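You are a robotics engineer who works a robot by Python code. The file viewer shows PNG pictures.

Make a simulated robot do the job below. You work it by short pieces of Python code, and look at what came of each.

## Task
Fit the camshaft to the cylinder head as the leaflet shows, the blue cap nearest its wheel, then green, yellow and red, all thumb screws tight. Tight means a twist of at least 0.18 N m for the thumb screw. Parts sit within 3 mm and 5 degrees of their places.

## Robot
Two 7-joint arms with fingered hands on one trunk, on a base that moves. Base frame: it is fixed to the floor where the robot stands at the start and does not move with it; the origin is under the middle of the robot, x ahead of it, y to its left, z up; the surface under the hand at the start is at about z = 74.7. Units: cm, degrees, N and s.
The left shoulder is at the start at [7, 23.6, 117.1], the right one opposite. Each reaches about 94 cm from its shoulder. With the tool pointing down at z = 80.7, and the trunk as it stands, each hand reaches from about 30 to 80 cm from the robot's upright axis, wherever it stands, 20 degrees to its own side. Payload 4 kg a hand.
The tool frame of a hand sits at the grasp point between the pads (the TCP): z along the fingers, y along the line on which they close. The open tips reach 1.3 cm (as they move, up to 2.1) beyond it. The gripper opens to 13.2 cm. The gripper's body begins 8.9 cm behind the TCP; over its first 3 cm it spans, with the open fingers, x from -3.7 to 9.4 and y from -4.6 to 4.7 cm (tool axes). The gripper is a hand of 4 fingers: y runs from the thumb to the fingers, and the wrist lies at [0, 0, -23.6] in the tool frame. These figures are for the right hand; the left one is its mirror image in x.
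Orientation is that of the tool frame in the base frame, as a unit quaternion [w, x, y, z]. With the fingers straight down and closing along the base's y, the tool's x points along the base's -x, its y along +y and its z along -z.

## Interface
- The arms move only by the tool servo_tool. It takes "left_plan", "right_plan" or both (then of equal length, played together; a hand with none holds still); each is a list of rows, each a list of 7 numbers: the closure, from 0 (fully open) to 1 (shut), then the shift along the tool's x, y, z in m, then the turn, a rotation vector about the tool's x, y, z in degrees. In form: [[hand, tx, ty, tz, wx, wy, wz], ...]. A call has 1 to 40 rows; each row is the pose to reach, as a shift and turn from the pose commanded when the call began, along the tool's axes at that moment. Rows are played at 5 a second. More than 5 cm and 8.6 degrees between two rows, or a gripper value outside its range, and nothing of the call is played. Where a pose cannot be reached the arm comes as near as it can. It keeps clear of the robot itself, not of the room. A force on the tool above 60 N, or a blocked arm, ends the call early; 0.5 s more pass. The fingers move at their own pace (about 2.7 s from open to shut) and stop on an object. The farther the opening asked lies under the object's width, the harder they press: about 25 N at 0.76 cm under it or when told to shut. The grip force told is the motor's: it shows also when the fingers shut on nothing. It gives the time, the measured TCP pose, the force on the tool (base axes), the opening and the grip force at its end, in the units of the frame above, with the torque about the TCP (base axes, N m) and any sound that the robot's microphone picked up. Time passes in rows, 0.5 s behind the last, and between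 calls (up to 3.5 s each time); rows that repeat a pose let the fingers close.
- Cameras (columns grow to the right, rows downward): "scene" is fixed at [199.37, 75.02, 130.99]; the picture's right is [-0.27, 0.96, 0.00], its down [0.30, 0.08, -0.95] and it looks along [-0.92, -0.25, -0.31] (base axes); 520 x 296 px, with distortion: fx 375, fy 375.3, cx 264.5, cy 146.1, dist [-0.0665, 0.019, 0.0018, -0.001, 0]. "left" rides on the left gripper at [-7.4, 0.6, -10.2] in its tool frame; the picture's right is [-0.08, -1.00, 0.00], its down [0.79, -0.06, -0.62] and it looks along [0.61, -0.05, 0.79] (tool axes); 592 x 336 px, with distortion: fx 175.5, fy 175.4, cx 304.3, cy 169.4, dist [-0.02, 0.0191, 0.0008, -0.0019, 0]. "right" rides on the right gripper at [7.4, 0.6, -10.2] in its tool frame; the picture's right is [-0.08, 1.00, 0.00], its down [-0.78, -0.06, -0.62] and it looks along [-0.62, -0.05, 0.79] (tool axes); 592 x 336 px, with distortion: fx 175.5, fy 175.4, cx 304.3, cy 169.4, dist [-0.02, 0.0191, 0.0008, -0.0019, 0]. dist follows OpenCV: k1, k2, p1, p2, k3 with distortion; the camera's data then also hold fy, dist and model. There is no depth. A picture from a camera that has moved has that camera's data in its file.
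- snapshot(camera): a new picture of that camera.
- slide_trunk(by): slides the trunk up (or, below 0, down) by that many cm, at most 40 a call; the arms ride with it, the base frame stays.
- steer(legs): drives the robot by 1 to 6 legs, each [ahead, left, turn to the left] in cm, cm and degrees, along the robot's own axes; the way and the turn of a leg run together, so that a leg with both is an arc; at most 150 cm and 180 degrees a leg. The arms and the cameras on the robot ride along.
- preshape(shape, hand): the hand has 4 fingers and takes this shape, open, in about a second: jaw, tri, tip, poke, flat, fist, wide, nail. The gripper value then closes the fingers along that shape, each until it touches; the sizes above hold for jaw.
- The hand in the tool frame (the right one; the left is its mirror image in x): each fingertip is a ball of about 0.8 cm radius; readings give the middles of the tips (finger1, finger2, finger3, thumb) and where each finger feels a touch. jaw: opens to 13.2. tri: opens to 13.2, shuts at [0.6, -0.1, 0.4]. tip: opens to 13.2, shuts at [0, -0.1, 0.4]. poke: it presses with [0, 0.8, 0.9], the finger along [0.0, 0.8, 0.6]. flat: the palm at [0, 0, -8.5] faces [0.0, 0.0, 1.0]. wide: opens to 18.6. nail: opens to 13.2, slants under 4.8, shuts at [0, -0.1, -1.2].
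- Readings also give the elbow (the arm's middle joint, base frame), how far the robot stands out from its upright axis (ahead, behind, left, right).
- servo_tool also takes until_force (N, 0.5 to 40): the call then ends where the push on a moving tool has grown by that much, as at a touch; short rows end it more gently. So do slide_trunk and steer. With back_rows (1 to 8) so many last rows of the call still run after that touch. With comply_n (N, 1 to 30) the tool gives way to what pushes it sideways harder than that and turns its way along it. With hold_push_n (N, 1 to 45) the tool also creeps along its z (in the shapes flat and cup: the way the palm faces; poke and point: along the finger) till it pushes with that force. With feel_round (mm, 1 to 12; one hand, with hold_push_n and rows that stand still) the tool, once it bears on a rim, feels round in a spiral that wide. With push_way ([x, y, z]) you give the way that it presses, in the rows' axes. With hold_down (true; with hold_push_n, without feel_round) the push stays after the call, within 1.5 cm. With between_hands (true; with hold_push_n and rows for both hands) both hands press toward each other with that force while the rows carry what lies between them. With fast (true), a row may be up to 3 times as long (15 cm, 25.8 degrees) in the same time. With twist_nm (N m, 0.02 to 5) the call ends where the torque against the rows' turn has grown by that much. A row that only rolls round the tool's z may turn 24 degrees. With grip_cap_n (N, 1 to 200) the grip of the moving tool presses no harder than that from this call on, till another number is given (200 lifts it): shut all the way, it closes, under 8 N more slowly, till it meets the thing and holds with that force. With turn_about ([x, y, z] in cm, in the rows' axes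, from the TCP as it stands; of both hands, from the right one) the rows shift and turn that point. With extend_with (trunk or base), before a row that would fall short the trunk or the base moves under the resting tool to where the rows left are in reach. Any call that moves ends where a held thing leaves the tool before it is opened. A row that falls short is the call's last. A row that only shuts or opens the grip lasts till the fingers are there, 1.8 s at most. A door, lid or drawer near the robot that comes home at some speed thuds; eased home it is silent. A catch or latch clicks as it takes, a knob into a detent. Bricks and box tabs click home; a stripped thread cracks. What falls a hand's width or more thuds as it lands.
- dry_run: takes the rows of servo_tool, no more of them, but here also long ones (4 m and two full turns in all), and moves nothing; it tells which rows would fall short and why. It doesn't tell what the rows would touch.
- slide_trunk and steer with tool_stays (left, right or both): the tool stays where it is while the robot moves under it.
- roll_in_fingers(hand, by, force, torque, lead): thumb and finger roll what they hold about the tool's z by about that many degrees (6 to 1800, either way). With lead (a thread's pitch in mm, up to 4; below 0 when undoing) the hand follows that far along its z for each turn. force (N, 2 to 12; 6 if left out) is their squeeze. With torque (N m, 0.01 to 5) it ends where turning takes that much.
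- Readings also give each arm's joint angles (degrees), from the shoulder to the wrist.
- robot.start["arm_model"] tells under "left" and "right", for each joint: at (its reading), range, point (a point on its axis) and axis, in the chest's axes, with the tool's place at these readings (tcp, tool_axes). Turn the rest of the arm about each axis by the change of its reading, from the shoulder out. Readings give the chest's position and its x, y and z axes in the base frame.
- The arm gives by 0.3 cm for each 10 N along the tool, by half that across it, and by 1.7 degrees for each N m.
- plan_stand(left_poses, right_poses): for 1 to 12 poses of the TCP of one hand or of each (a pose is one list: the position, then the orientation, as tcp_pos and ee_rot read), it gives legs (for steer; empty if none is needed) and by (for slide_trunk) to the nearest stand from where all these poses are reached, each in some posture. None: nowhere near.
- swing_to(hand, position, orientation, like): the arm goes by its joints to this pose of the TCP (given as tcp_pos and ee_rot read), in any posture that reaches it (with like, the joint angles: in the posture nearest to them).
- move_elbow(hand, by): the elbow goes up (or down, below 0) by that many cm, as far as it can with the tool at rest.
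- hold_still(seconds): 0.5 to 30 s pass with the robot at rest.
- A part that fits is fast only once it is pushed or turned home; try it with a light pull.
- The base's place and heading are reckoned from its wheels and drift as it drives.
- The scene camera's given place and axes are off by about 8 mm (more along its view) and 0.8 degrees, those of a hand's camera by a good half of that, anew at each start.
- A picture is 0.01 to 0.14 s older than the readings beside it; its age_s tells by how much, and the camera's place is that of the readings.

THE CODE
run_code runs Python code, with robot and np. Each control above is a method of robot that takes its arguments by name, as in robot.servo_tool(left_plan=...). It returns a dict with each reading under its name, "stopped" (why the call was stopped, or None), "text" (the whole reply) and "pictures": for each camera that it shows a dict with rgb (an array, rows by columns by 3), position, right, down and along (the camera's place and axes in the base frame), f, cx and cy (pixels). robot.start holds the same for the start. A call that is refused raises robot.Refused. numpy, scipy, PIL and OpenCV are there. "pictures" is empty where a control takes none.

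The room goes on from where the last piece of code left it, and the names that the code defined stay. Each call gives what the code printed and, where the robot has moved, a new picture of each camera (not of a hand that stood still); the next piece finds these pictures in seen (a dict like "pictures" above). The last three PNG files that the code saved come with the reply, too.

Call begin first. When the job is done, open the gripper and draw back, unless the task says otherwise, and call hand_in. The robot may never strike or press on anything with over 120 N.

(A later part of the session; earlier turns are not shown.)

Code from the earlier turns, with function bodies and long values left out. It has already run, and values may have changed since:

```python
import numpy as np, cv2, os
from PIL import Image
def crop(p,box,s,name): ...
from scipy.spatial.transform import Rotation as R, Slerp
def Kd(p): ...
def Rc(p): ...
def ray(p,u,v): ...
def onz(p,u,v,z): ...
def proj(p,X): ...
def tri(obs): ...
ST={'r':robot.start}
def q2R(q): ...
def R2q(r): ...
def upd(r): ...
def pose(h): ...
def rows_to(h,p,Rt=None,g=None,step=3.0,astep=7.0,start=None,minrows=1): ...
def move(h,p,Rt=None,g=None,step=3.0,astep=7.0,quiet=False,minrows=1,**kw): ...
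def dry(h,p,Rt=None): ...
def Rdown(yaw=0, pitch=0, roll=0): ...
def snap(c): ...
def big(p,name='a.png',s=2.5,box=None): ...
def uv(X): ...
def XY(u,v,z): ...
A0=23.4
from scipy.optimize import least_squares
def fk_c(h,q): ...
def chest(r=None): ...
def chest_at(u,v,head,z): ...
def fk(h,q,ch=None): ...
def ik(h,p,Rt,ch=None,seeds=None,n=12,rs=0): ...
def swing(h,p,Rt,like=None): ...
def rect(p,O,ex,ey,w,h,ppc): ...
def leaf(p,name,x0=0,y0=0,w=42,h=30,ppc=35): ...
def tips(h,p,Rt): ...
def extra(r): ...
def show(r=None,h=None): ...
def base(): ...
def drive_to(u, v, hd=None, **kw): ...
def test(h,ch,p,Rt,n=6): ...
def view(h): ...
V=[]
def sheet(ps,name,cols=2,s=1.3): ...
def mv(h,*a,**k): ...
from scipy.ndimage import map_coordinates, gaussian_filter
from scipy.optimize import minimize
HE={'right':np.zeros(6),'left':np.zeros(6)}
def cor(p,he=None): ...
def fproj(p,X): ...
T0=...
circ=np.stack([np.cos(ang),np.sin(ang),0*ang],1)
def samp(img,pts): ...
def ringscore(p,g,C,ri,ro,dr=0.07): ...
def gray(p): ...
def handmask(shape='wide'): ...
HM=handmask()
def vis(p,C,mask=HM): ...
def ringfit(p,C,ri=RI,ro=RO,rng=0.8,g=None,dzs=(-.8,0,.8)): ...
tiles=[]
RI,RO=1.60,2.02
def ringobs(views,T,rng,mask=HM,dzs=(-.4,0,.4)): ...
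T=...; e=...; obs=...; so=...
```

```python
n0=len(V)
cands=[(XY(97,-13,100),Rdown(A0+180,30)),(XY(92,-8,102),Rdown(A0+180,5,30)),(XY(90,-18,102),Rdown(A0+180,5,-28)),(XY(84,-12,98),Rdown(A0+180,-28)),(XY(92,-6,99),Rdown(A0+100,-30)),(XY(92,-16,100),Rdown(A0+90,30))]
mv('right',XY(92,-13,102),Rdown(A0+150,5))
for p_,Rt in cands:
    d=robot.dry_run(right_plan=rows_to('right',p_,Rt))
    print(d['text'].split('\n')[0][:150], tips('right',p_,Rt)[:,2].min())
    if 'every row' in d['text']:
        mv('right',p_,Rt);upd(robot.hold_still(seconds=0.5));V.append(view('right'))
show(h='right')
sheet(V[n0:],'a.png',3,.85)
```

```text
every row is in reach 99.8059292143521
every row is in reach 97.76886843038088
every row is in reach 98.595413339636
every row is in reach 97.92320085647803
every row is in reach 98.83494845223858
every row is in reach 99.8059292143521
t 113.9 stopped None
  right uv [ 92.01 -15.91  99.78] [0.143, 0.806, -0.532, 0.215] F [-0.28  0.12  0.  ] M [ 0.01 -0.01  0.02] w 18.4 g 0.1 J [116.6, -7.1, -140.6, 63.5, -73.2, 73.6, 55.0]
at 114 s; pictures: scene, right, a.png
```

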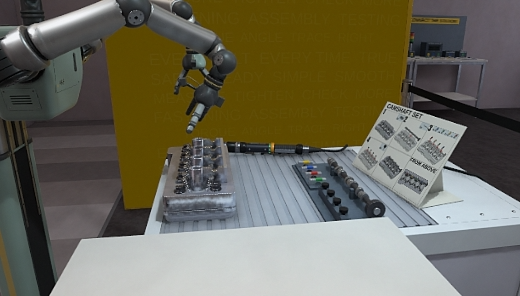

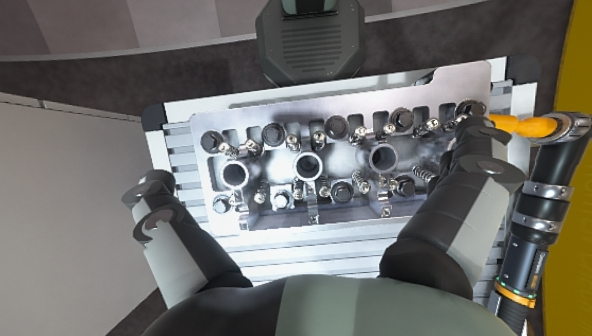

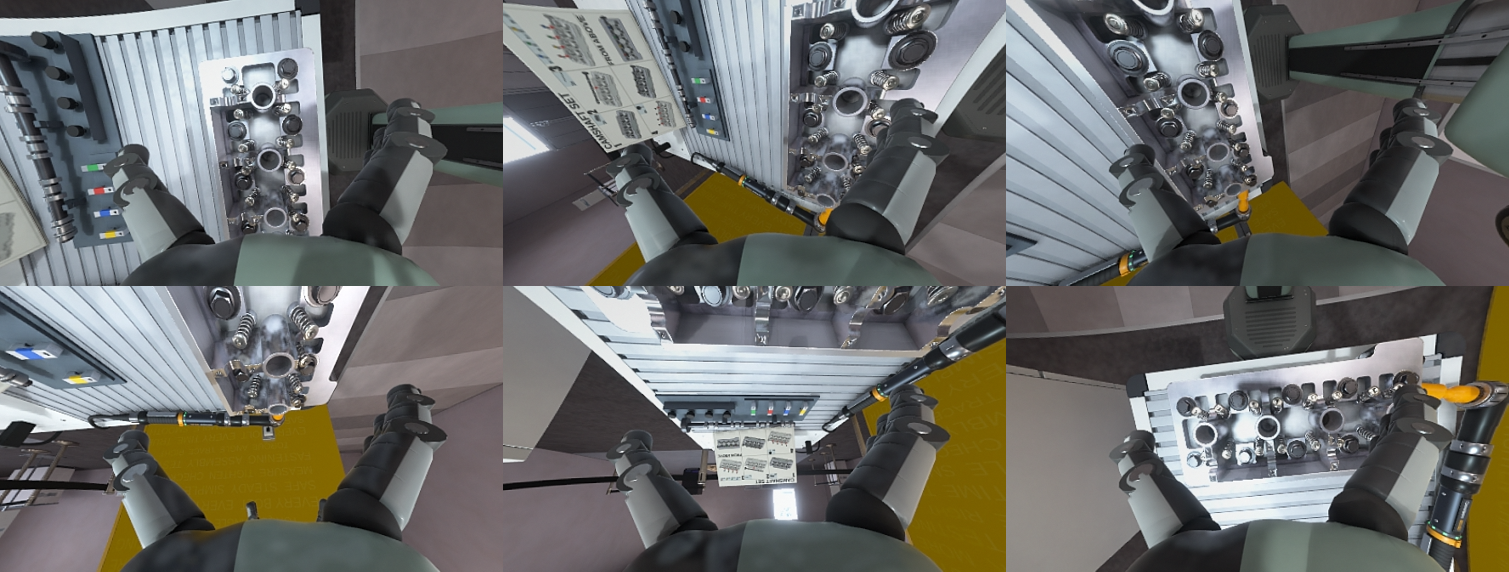

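```python
obs=ringobs(V,T,0.5)
nV=len(V)
def tubes(y): # centre of tube1 xyz, angle, pitch
    return np.array(y[:3])+np.arange(4)[:,None]*y[4]*np.array([np.cos(y[3]),np.sin(y[3]),0])
def unpack(x): return x[:6],tubes(x[6:11]),x[11],x[12:].reshape(nV,6)
ocam=[np.linalg.norm(c-cor(V[i])['position']) for i,t,o,s,c in obs]
def res(x):
    he,TT,sc,dv=unpack(x)
    ps=[cor(cor(p,he),dv[i]) for i,p in enumerate(V)]
    r1=np.concatenate([fproj(ps[i],TT[t])-o for i,t,o,s,c in obs])/0.15
    r2=np.array([(np.linalg.norm(TT[t]-ps[i]['position'])/(oc*sc)-1)/0.006 for (i,t,o,s,c),oc in zip(obs,ocam)])
    return np.r_[r1,r2,he[:3]/0.4,he[3:]/0.4,(dv[:,:3]/0.04).ravel(),(dv[:,3:]/0.1).ravel()]
d_=T[3]-T[0]
x0=np.r_[HE['right'],T[0],np.arctan2(d_[1],d_[0]),10.2,1,np.zeros(nV*6)]
so=least_squares(res,x0,loss='soft_l1',f_scale=1.5)
he,TT,sc,DV=unpack(so.x);sd=np.sqrt(np.diag(np.linalg.inv(so.jac.T@so.jac)))
print(he,sd[:12]);print(np.array([uv(t) for t in TT]),np.degrees(so.x[9])-A0,so.x[10],sc)
print('px rms',np.std(so.fun[:2*len(obs)])*.15,'dv std',DV.std(0))
HE['right']=he.copy();T=TT.copy();RI*=sc;RO*=sc;PITCH=so.x[10]
VC=[cor(cor(p),DV[i]) for i,p in enumerate(V)]
# head frame: origin tube1 centre (xy), a along tubes, b to the left, z absolute
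HF={'o':T[0,:2].copy(),'th':so.x[9]};ZT=T[0,2]
def H(a,b,z,F=None):
    F=F or HF;c,s=np.cos(F['th']),np.sin(F['th']);return np.array([F['o'][0]+a*c-b*s,F['o'][1]+a*s+b*c,z])
def ab(X,F=None):
    F=F or HF;c,s=np.cos(F['th']),np.sin(F['th']);d=np.array(X[:2])-F['o'];return np.array([d[0]*c+d[1]*s,-d[0]*s+d[1]*c,X[2]])
def abv(v,F=None):
    F=F or HF;c,s=np.cos(F['th']),np.sin(F['th']);return np.array([v[0]*c+v[1]*s,-v[0]*s+v[1]*c,v[2]])
def ortho(p,a0,a1,b0,b1,z,ppc=40,F=None,grid=1):
    O=H(a0,b1,z,F);im=rect(p,O,H(1,0,0,F)-H(0,0,0,F),H(0,-1,0,F)-H(0,0,0,F),a1-a0,b1-b0,ppc).copy()
    if grid:
        for a in np.arange(np.ceil(a0/grid)*grid,a1,grid):
            for b in np.arange(np.ceil(b0/grid)*grid,b1,grid):
                cv2.circle(im,(int((a-a0)*ppc),int((b1-b)*ppc)),1,(255,0,0),-1)
            cv2.putText(im,'%g'%a,(int((a-a0)*ppc)-6,12),0,.4,(255,255,0),1)
        for b in np.arange(np.ceil(b0/grid)*grid,b1,grid): cv2.putText(im,'%g'%b,(2,int((b1-b)*ppc)+4),0,.4,(255,255,0),1)
    return im
a2=2*PITCH
sheet([ortho(VC[i],a2-3,a2+3,-3,11,88.4,42) for i in (0,1,2,3,7,8,9,13,15,21)],'a.png',5,1)
```

```text
[-0.22  0.34 -0.6  -0.08  0.61 -0.1 ] [0.03 0.04 0.05 0.07 0.07 0.09 0.04 0.04 0.07 0.   0.02 0.  ]
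[[ 71.76 -15.05  89.38]
 [ 81.95 -14.57  89.38]
 [ 92.14 -14.09  89.38]
 [102.32 -13.61  89.38]] 2.6899969500155514 10.199197642950024 0.9886789090254973
px rms 0.0810554665777533 dv std [0.04 0.04 0.05 0.07 0.07 0.07]
at 114 s; pictures: a.png
```

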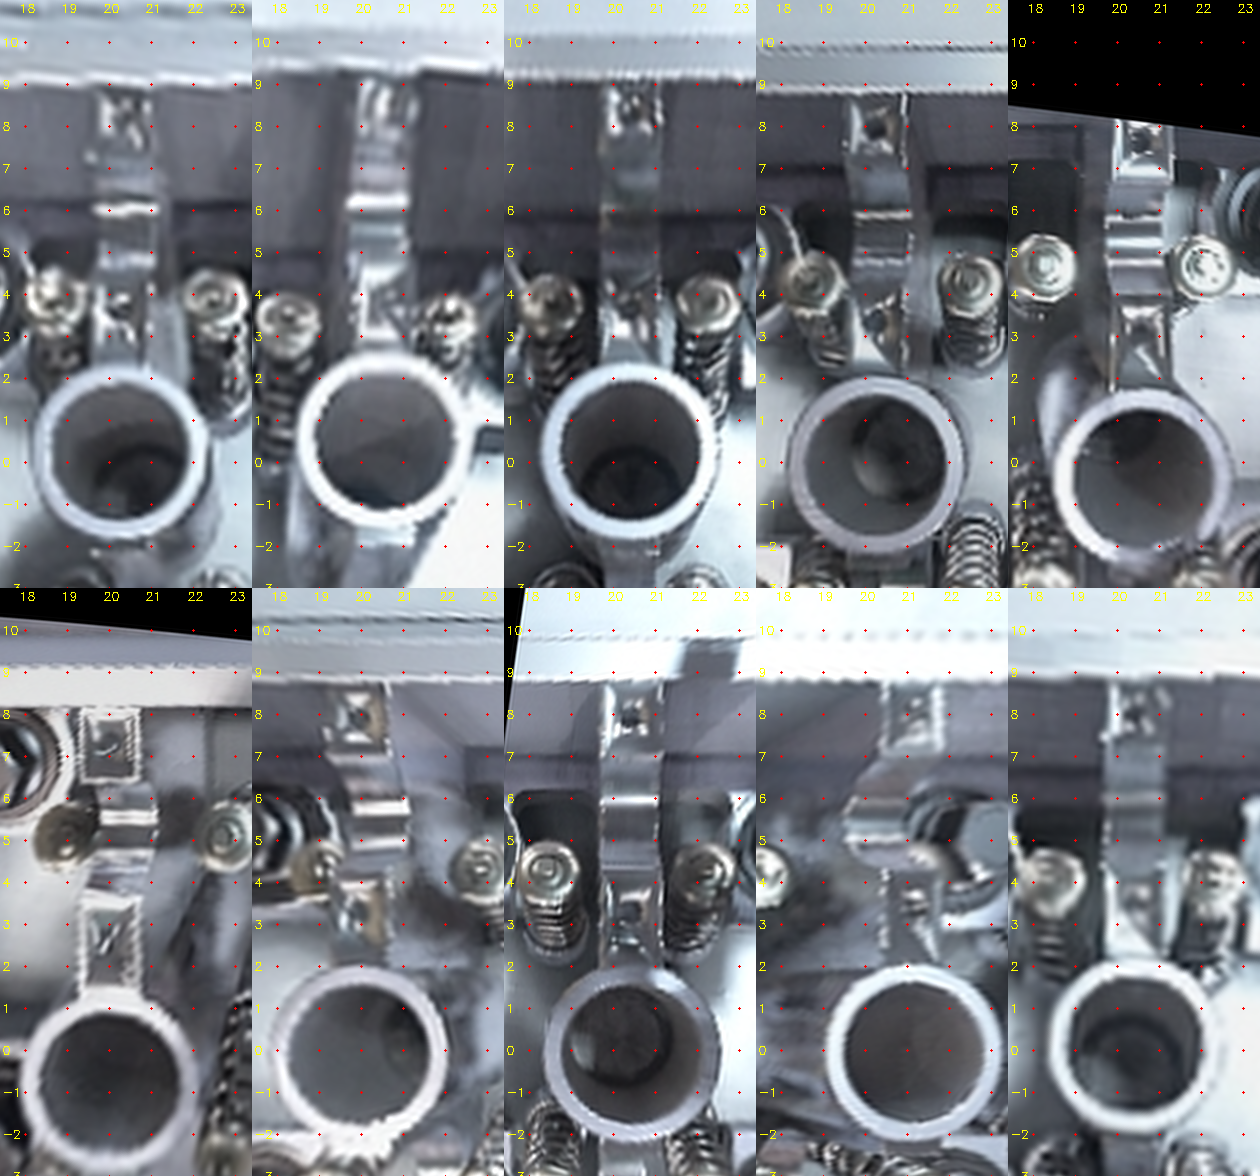

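```python
def goodviews(k):
    out=[]
    for i,p in enumerate(VC):
        q=fproj(p,np.array([H(k*PITCH+da,b,ZT) for da in(-1,1) for b in (2,9.5)]))
        d=H(k*PITCH,5.5,ZT)-p['position']
        if d@p['along']>3 and q[:,0].min()>2 and q[:,0].max()<589 and q[:,1].min()>2 and q[:,1].max()<333 and not HM[q[:,1].astype(int),q[:,0].astype(int)].any() and np.linalg.norm(d)<23 and any(o[0]==i for o in obs): out.append(i)
    return out
tiles=[]
for z in (ZT-.3,ZT,ZT+.3):
    ims=[ortho(VC[i],k*PITCH-2,k*PITCH+2,1,10.5,z,80,grid=0).astype(float)[:758,:318] for k in range(4) for i in goodviews(k)]
    gs=[np.hypot(*np.gradient(gaussian_filter(im.mean(2),2))) for im in ims]
    m=np.mean([np.sqrt(g) for g in gs],0);m=(255*(m-m.min())/(m.max()-m.min())).astype('u1')
    tiles.append(np.dstack([m]*3))
    if z==ZT: avg=np.median(ims,0).astype('u1')
tiles.append(avg)
for im in tiles:
    for b in range(2,11):
        cv2.putText(im,str(b),(2,int((10.5-b)*80)+4),0,.5,(255,255,0),1)
        for a in (-1,0,1): cv2.circle(im,(int((a+2)*80),int((10.5-b)*80)),1,(255,0,0),-1)
print(len(ims));sheet(tiles,'a.png',4,1)
```

```text
24
at 114 s; pictures: a.png
```

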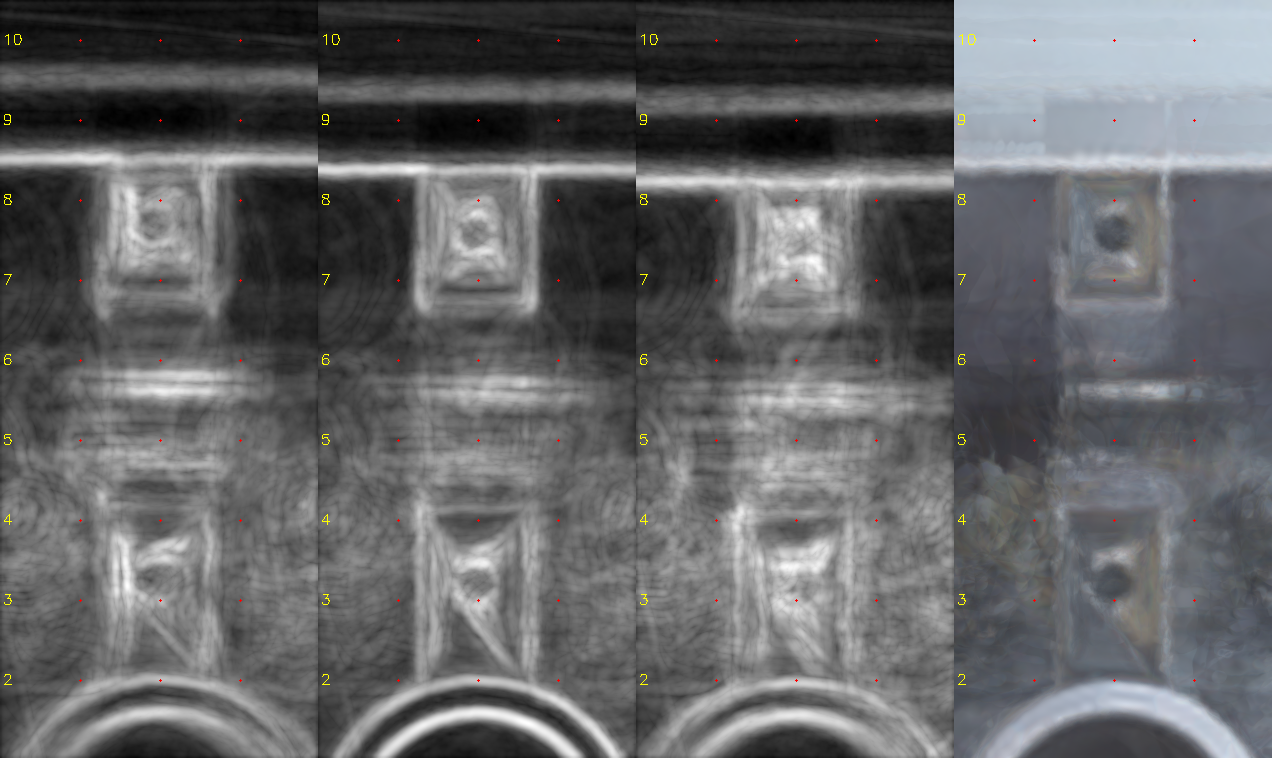

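```python
BAX=5.42
p=VC[21]
for q in [(165,101),(300,86),(420,70)]: print('edge',ab(onz(p,*q,74.9)))
b=ST['r']['robot x, y, heading'];print('base',ab([b[0],b[1],0]),b[2]-np.degrees(HF['th']))
for q in [(266,75),(277,85),(350,79),(364,57),(256,20)]: print('base pt',[ab(onz(p,*q,z))[:2]-ab([b[0],b[1],0])[:2] for z in (5,15)])
Image.fromarray(np.vstack([ortho(VC[16],-8,52,32,58,78,24,grid=2),ortho(VC[20],-8,52,32,58,78,24,grid=2)])).save('a.png')
big(p,'b.png',5,(200,0,440,130))
```

```text
edge [ 49.22 -15.45  74.9 ]
edge [ 20.42 -14.95  74.9 ]
edge [ -3.85 -15.06  74.9 ]
base [ 13.59 -54.12   0.  ] 87.71000304998445
base pt [array([26.92,  8.65]), array([25.  , 12.59])]
base pt [array([21.29, 14.93]), array([19.89, 18.29])]
base pt [array([-21.21,  16.79]), array([-18.67,  19.97])]
base pt [array([-30.01,   5.98]), array([-26.65,  10.17])]
base pt [array([ 28.22, -20.58]), array([ 26.18, -13.93])]
at 114 s; pictures: a.png, b.png
```

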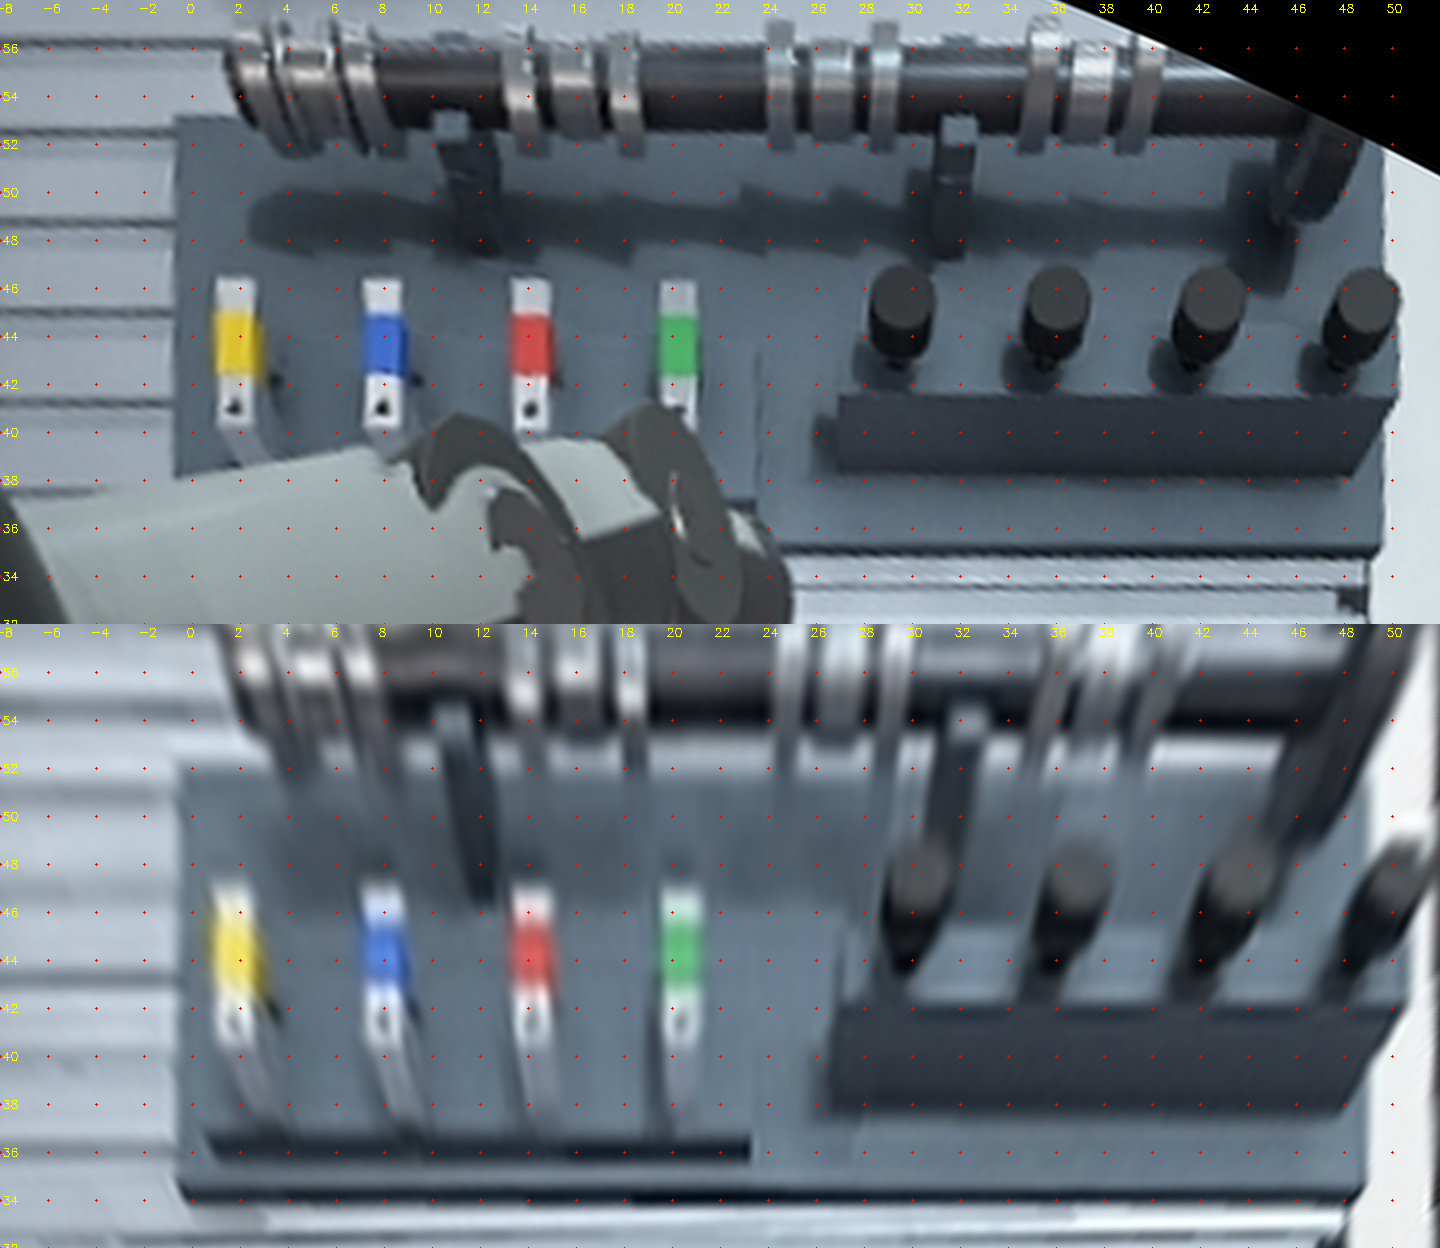

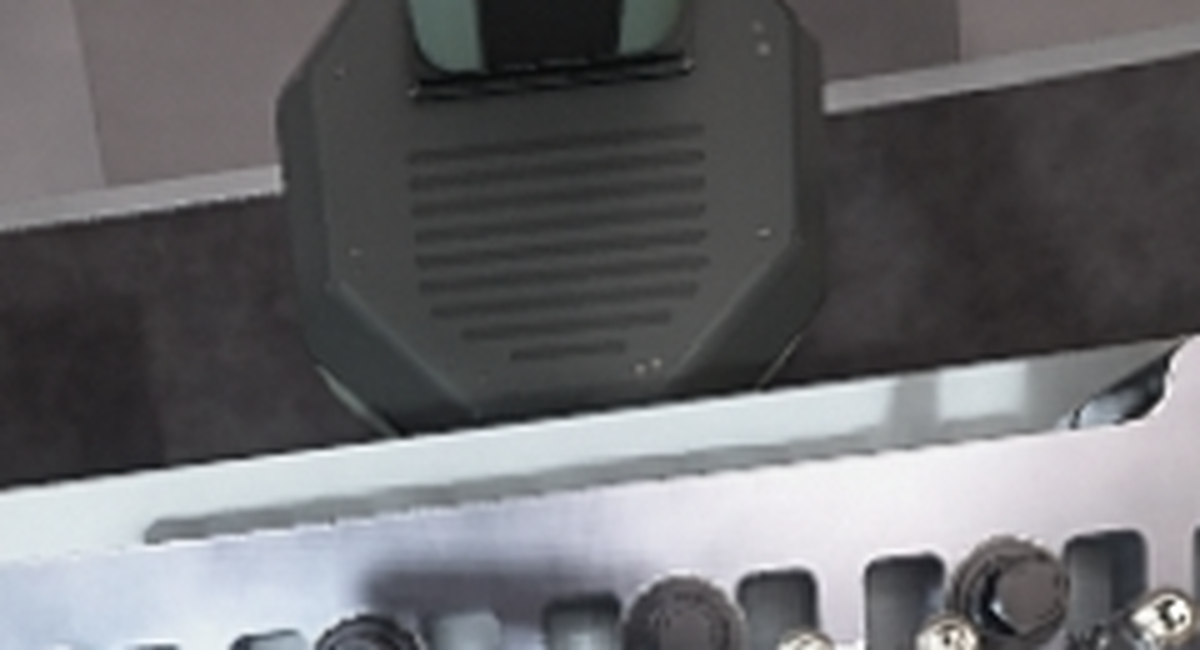

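```python
def Rh(yaw=0,pitch=0,roll=0): return Rdown(np.degrees(HF['th'])+yaw,pitch,roll)
def chest_h(a,b,hd,z): return H(a,b,z),R.from_euler('z',np.degrees(HF['th'])+hd,degrees=True).as_matrix()
print(abv(Rh(180,0,10).apply([0,0,1])))
q0=np.array([100,50,-134,40,-64,39,-45.])
for z in (100,106,112):
    ch=chest_h(11,-46,138,z)
    for roll in (0,8,15,22):
        so_=ik('right',H(21.5,49.5,80),Rh(180,0,roll),ch,seeds=[q0])
        print(z,roll,[(round(o[0]),o[1].round().tolist()) for o in so_])
```

```text
[ 0.    0.17 -0.98]
100 0 []
100 8 []
100 15 []
100 22 [(9, [110.0, 60.0, -112.0, 31.0, -75.0, 2.0, -71.0])]
106 0 []
106 8 []
106 15 [(0, [100.0, 47.0, -147.0, 15.0, -62.0, 43.0, -59.0])]
106 22 [(14, [100.0, 63.0, -103.0, 35.0, -70.0, -2.0, -70.0])]
112 0 []
112 8 []
112 15 [(1, [95.0, 49.0, -146.0, 20.0, -53.0, 41.0, -51.0])]
112 22 [(19, [88.0, 63.0, -95.0, 35.0, -65.0, -3.0, -70.0])]
at 114 s; pictures: none, as the robot has not moved
```

```python
def show(r=None,h=None):
    r=r or ST['r']
    print('t',r['time'],'stopped',r['stopped'])
    for hh in ([h] if h else ['left','right']):
        Rt=q2R(r[hh+'_ee_rot'])
        print(' ',hh,'ab',ab(r[hh+'_tcp_pos']),'z',abv(Rt.apply([0,0,1])),'y',abv(Rt.apply([0,1,0])),'F',abv(r[hh+'_wrist_force']),'M',abv(r[hh+'_moment']),'w',r[hh+'_gripper_width'],'g',r[hh+'_grasp_force'],'J',np.round(r[hh+'_joint angles']).astype(int).tolist())
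    extra(r)
def extra(r):
    for l in r['text'].split('\n'):
        k=l.split(':')[0]
        if 'joints allow' in k: continue
        if not (k.startswith('left_') or k.startswith('right_') or k in('time','trunk travel left (down, up)','robot x, y, heading','stands out','chest position','chest axes')) or 'touch' in l: print('  >>',l)
def base():
    b=ST['r']['robot x, y, heading'];return ab([b[0],b[1],0])[:2],round(b[2]-np.degrees(HF['th']),1)
def drive(a=None,b_=None,hd=None,**kw):
    b=ST['r']['robot x, y, heading'];legs=[]
    if a is not None:
        d=H(a,b_,0)[:2]-np.array(b[:2]);an=np.radians(b[2])
        legs.append([float(d[0]*np.cos(an)+d[1]*np.sin(an)),float(-d[0]*np.sin(an)+d[1]*np.cos(an)),0.])
    if hd is not None: legs.append([0.,0.,float(hd+np.degrees(HF['th'])-b[2])])
    r=upd(robot.steer(legs=legs,**kw));print('base',base(),r['stopped']);extra(r);return r
mv('right',H(24,8,102),Rh(170,0,10))
drive(hd=137,tool_stays='right')
show()
```

```text
base (array([ 13.67, -54.18]), np.float64(122.0)) None
  >> cut short: leg 1
t 122.9 stopped None
  left ab [-36.82 -23.76 106.1 ] z [ 0.  0. -1.] y [-0.51  0.86 -0.  ] F [ 0.54 -0.49  0.7 ] M [ 0.   -0.04 -0.01] w 13.14 g 0.0 J [135, 40, -129, 104, -75, 30, 146]
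  right ab [ 22.77   8.08 102.04] z [ 0.02  0.17 -0.99] y [-0.14 -0.98 -0.17] F [ 0.45 -0.67  0.  ] M [-0.01  0.   -0.02] w 18.4 g 0.0 J [147, 60, -144, 118, -77, 12, -2]
  >> cut short: leg 1
at 123 s; pictures: scene, right, left
```

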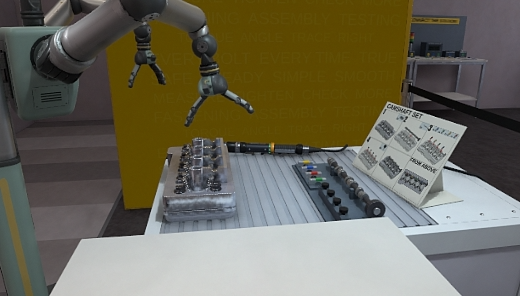

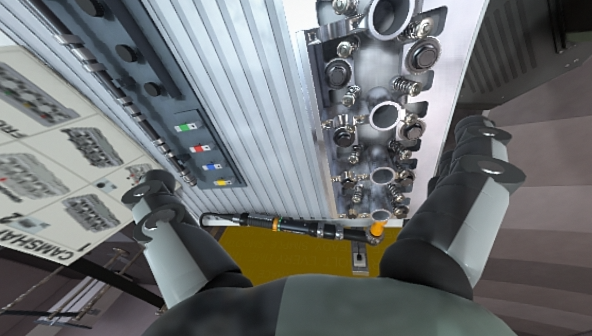

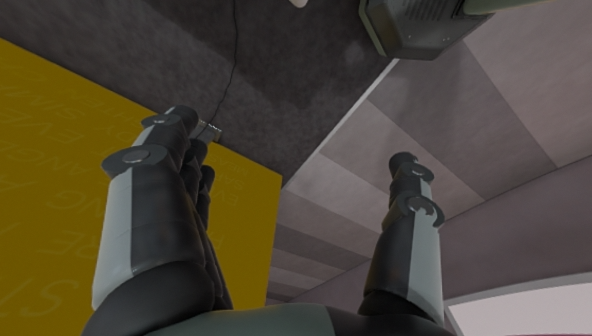

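```python
def tubesH(F=None): return np.array([H(k*PITCH,0,ZT,F) for k in range(4)])
def locate(views,rng=0.5,mask=HM,apply=True,verbose=True,ks=range(4),smin=9.5,coarse=None):
    F=dict(HF)
    if coarse:
        p=cor(views[0]);g=gray(views[0]);TT=tubesH(F);kk=[k for k in ks if vis(p,TT[k],mask)]
        best=(-1,)
        xs=np.arange(-coarse,coarse+.01,.12);D=np.array([[a,b,0] for a in xs for b in xs])
        cen=TT[kk].mean(0)
        for dth in np.radians(np.arange(-3,3.1,.5)):
            Tr=(TT[kk]-cen)@R.from_euler('z',dth).as_matrix().T+cen;s=0
            for c in Tr:
                for r_ in (RI,RO):
                    s=s+np.sqrt(np.abs(samp(g,fproj(p,(c+D)[:,None]+circ[::2]*(r_-.1)))-samp(g,fproj(p,(c+D)[:,None]+circ[::2]*(r_+.1))))+4).mean(1)
            j=np.argmax(s)
            if s[j]>best[0]: best=(s[j],dth,D[j])
        o=R.from_euler('z',best[1]).apply(TT[0]-cen)+cen+best[2];F={'o':o[:2],'th':F['th']+best[1]}
    TT=tubesH(F);ob=[]
    for i,p in enumerate(views):
        pc=cor(p);g=gray(p)
        for k in ks:
            if vis(pc,TT[k],mask):
                c,s=ringfit(pc,TT[k],RI,RO,rng,g,(-.3,0,.3))
                if s>smin: ob.append((i,k,fproj(pc,c),np.linalg.norm(c-pc['position']),s))
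    n=len(views)
    def res(x):
        TT=tubesH({'o':x[:2],'th':x[2]});dv=x[3:].reshape(n,6);ps=[cor(cor(p),dv[i]) for i,p in enumerate(views)]
        return np.r_[np.concatenate([fproj(ps[i],TT[k])-o for i,k,o,d,s in ob])/.15,[(np.linalg.norm(TT[k]-ps[i]['position'])/d-1)/.006 for i,k,o,d,s in ob],(dv[:,:3]/.05).ravel(),(dv[:,3:]/.1).ravel(),(x[2]-HF['th'])/.05]
    so=least_squares(res,np.r_[F['o'],F['th'],np.zeros(6*n)],loss='soft_l1',f_scale=1.5)
    Fn={'o':so.x[:2].copy(),'th':so.x[2]}
    if verbose: print('rings',[(i,k,round(s)) for i,k,o,d,s in ob],'px',round(np.std(so.fun[:2*len(ob)])*.15,2),'cost',round(so.cost,1),'shift at mid',ab(H(15,5,0,Fn))[:2]-[15,5],'dth',round(np.degrees(Fn['th']-HF['th']),2))
    dv=so.x[3:].reshape(n,6);pcs=[cor(cor(p),dv[i]) for i,p in enumerate(views)]
    if apply: HF.update(Fn)
    return Fn,pcs
mv('right',H(27,18,102),Rh(170,0,10))
drive(hd=137)
mv('right',H(24,12,102),Rh(175,0,10))
p=view('right');locate([p],coarse=3)
print(base());show()
```

```text
base (array([ 13.58, -54.07]), np.float64(137.3)) None
OFF 11.08
t 127.5 stopped None
  right ab [ 13.92  16.62 101.89] z [-0.    0.18 -0.98] y [ 0.02 -0.98 -0.18] F [-1.24 -0.95 -0.3 ] M [0.   0.01 0.03] w 18.4 g 0.0 J [150, 71, -146, 104, -85, 7, -18]
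  >> right hand out of reach, approached as far as the arm can: row 3 (row 3: joint 3, 5 at its end (1 is at the shoulder); short by 1.7 cm and 1.0 degrees)
code38:9: RuntimeWarning: Mean of empty slice.
  cen=TT[kk].mean(0)
numpy/_core/_methods.py:136: RuntimeWarning: invalid value encountered in divide
  ret = um.true_divide(
Traceback (most recent call last):
  File "code38", line 38, in <module>
    p=view('right');locate([p],coarse=3)
                    ~~~~~~^^^^^^^^^^^^^^
  File "code38", line 16, in locate
    if s[j]>best[0]: best=(s[j],dth,D[j])
       ~^^^
TypeError: 'int' object is not subscriptable
at 128 s; pictures: scene, right, left
```

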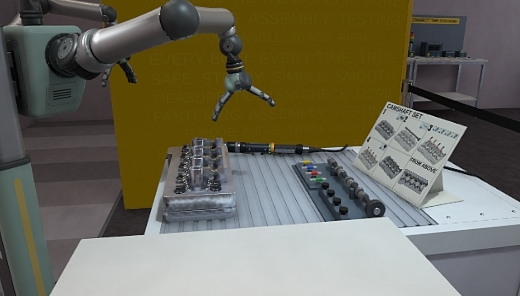

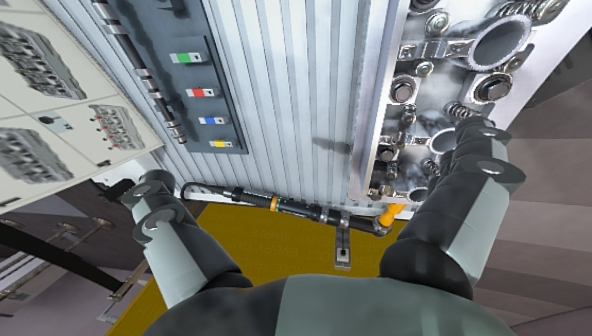

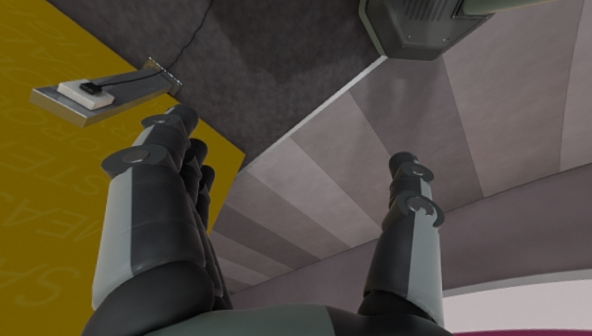

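```python
print(ab(onz(cor(p),500,43,ZT)))
d=dry('right',H(14,16,101),Rh(235,0,0))
if 'every row' in d['text']: mv('right',H(14,16,101),Rh(235,0,0))
p=view('right');locate([p],coarse=3.5)
print(base());show()
```

```text
[19.75 -0.24 89.38]
every row is in reach
right fingertips at the last pose, as now bent (base frame): [[88.2, 35.8, 102.2], [87.8, 33.5, 102.2], [87.5, 31.2, 102.2], [67.7, 36.7, 102.7]]
rings [(0, 1, 12), (0, 2, 12)] px 0.05 cost 0.9 shift at mid [-0.8   0.06] dth 0.37
(array([ 13.99, -54.13]), np.float64(136.9))
t 129.6 stopped None
  left ab [-42.49 -37.58 105.98] z [ 0. -0. -1.] y [-0.71  0.7  -0.  ] F [ 0.36  0.05 -0.3 ] M [ 0.    0.01 -0.01] w 13.14 g 0.0 J [135, 40, -129, 104, -74, 30, 146]
  right ab [ 15.15  15.52 100.98] z [-0.  0. -1.] y [ 0.81 -0.58 -0.  ] F [-0.58  0.18  0.4 ] M [-0.02 -0.   -0.03] w 18.4 g 0.0 J [145, 68, -146, 96, -85, 17, -78]
at 130 s; pictures: scene, right
```

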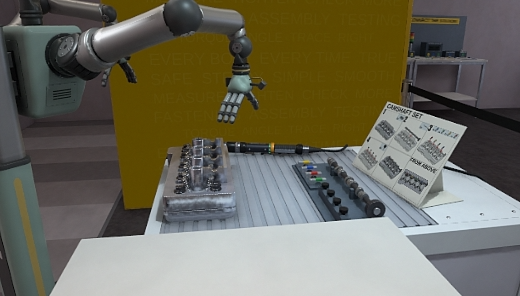

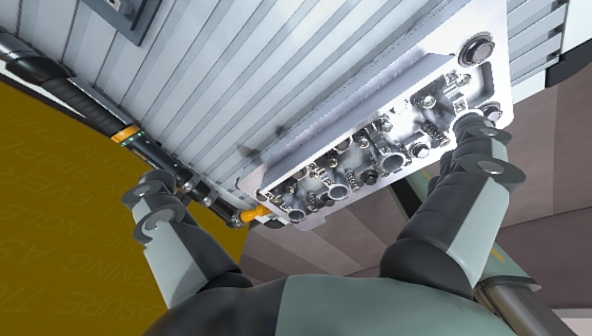

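```python
pl_,Rl_=pose('left')
Rn=R.from_euler('z',130,degrees=True)*Rl_
d=dry('left',pl_,Rn)
if 'every row' in d['text']: mv('left',pl_,Rn)
mv('right',H(15,22,101),Rh(185,0,10))
drive(11.5,-47.5)
pg=view('left');big(pg,'a.png',4,(160,0,480,220))
show()
```

```text
left hand would fall short: row 5, 6, 7, 8, 9, 10, 11, 12, 13, 14, 15, 16, 17, 18, 19 (row 5: joint 5, 7 at its end (1 is at the shoulder); short by 0.0 cm and 4.0 degrees; another posture of the arm reaches the last pose; with extend_with the robot looks for a place from which the rows are in reach)
left fingertips at the last pose, as now bent (base frame): [[50.5, -46.1, 105.5], [52.6, -45.2, 105.5], [54.8, -44.4, 105.5], [47.1, -31.3, 105.6]]
base (array([ 11.45, -47.53]), np.float64(137.0)) None
t 133.4 stopped None
  left ab [-44.92 -31.07 106.05] z [ 0. -0. -1.] y [-0.71  0.7  -0.  ] F [ 1.21 -0.04  0.4 ] M [-0.    0.02 -0.01] w 13.14 g 0.1 J [135, 40, -129, 105, -75, 30, 146]
  right ab [ 12.43  28.48 101.03] z [-0.02  0.17 -0.99] y [ 0.09 -0.98 -0.17] F [ 0.09 -0.04 -0.1 ] M [ 0.01 -0.    0.  ] w 18.4 g 0.1 J [142, 68, -143, 91, -81, 8, -32]
at 133 s; pictures: scene, right, left, a.png
```

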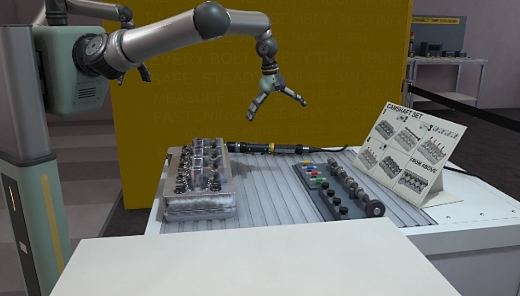

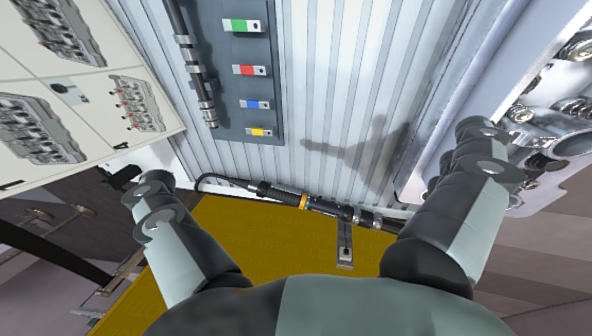

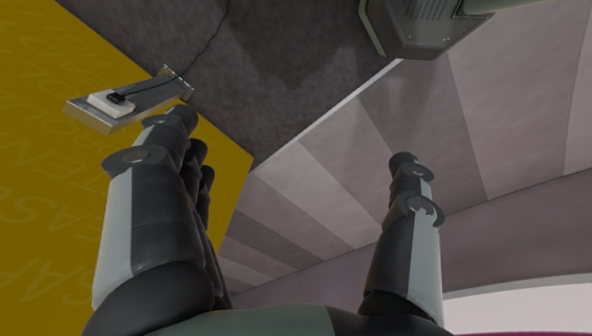

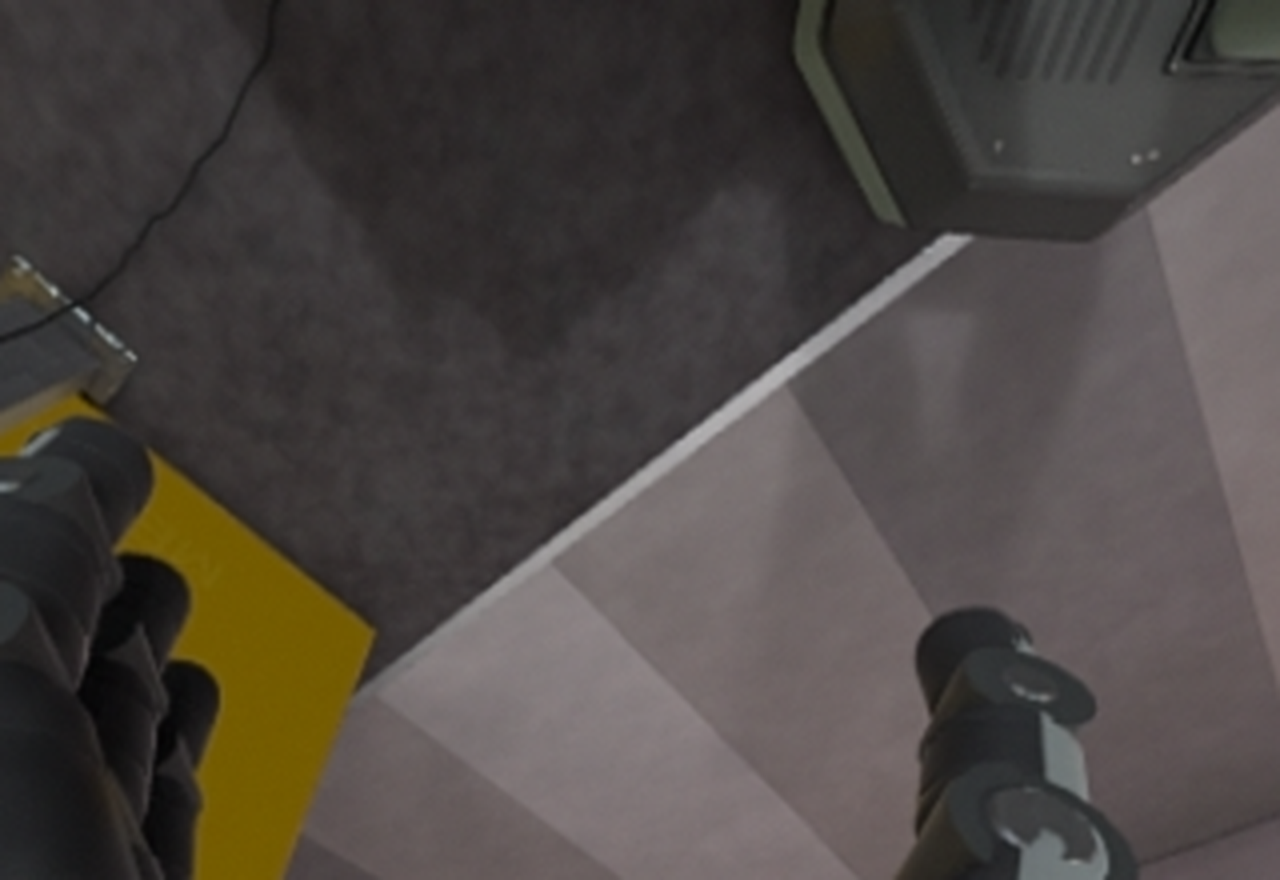

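```python
pl_,Rl_=pose('left')
for an in (-115,-225):
    mv('left',pl_,R.from_euler('z',an,degrees=True)*Rl_,astep=8)
pg=view('left');big(pg,'a.png',4,(160,0,480,220))
show()
```

```text
t 140.8 stopped None
  left ab [-44.98 -31.07 106.05] z [-0.  0. -1.] y [ 0.01 -1.   -0.  ] F [ 0.18 -0.54  0.  ] M [0.01 0.03 0.01] w 13.14 g 0.0 J [139, 38, -134, 106, -70, 32, -78]
  right ab [ 12.56  28.62 100.92] z [-0.02  0.17 -0.99] y [ 0.09 -0.98 -0.17] F [ 0.04  0.31 -0.6 ] M [ 0.    0.   -0.02] w 18.4 g 0.1 J [142, 68, -143, 91, -81, 8, -32]
at 141 s; pictures: scene, left, a.png
```

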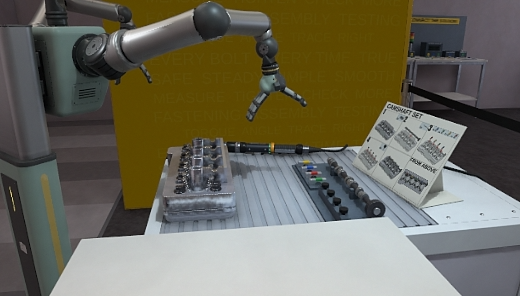

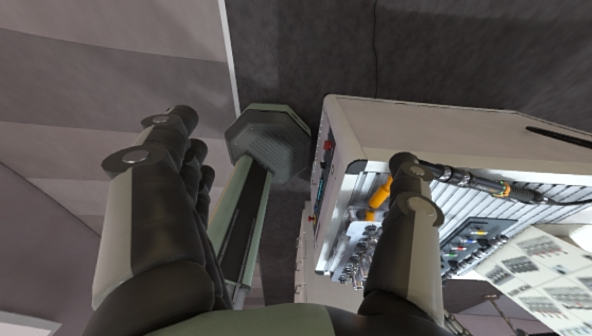

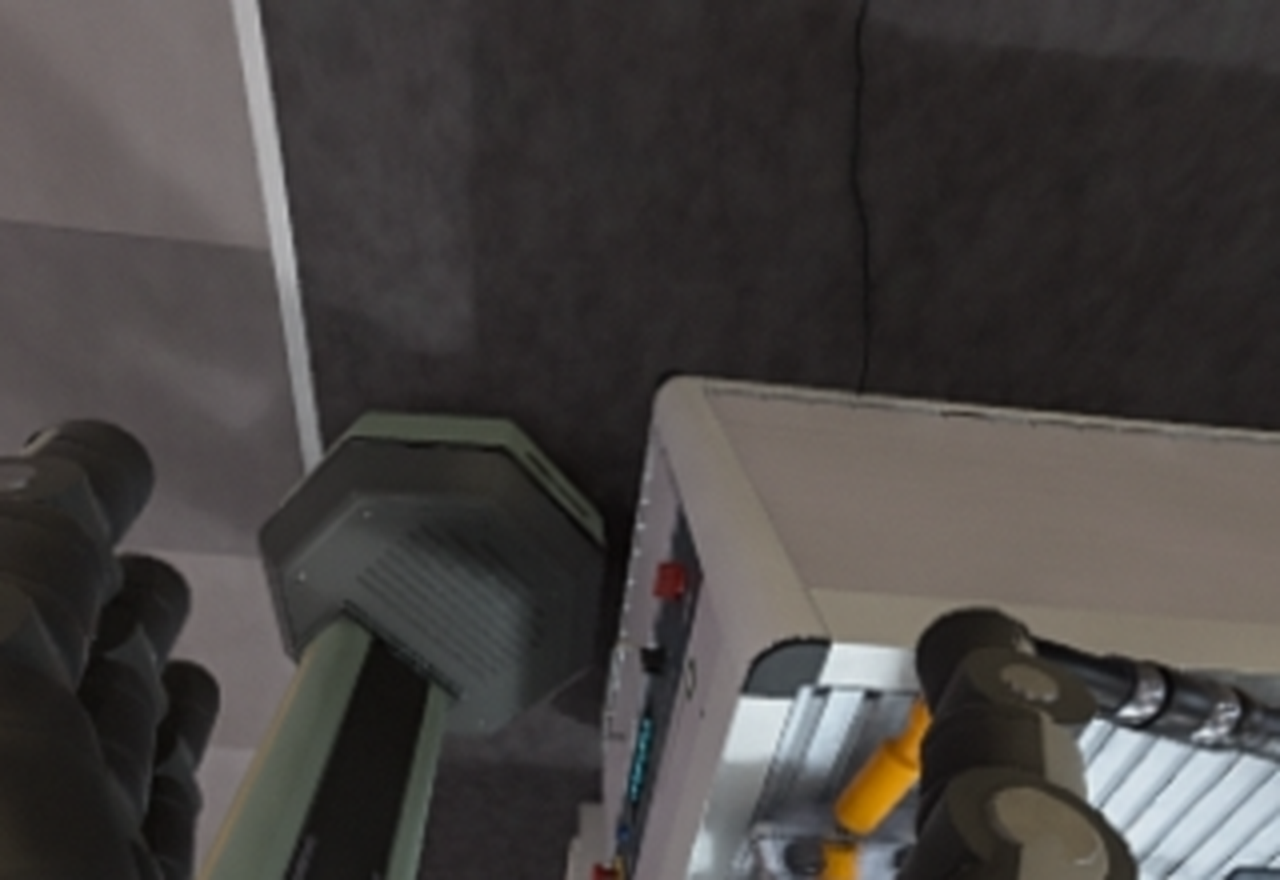

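```python
drive(11.5,-46.2)
upd(robot.preshape(shape='jaw',hand='right'))
mv('right',H(18,34,101),Rh(180,0,18))
r=upd(robot.slide_trunk(by=-10));show()
W=[]
for p_,Rt in [(H(24,44,90),Rh(180,0,22)),(H(21.5,48,88),Rh(180,0,24))]:
    d=dry('right',p_,Rt)
    if 'every row' in d['text']: mv('right',p_,Rt);W.append(view('right'))
show(h='right')
sheet(W,'a.png',1,2.2)
```

```text
base (array([ 11.33, -46.15]), np.float64(137.0)) None
t 145.8 stopped None
  left ab [-44.9  -29.77  96.03] z [-0.  0. -1.] y [ 0.01 -1.   -0.  ] F [-0.36 -0.27 -0.7 ] M [-0.   -0.01  0.02] w 13.14 g 0.0 J [138, 38, -134, 105, -70, 32, -78]
  right ab [17.98 33.91 91.01] z [-0.    0.31 -0.95] y [ 0.   -0.95 -0.31] F [ 0.27 -0.36  0.1 ] M [-0.06 -0.04 -0.03] w 13.16 g 0.2 J [141, 78, -136, 90, -84, -6, -35]
every row is in reach
right fingertips at the last pose, as now bent (base frame): [[78.0, 59.5, 86.8], [76.0, 58.5, 86.8], [73.9, 57.5, 86.8], [69.8, 70.8, 92.4]]
every row is in reach
right fingertips at the last pose, as now bent (base frame): [[74.0, 62.1, 84.5], [71.9, 61.1, 84.5], [69.9, 60.1, 84.5], [65.9, 73.3, 90.7]]
t 148.2 stopped None
  right ab [21.68 47.95 87.91] z [-0.    0.41 -0.91] y [-0.   -0.91 -0.41] F [0.09 0.63 0.6 ] M [-0.01 -0.    0.03] w 13.16 g 0.0 J [115, 69, -123, 56, -66, 0, -56]
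at 148 s; pictures: scene, right, left, a.png
```

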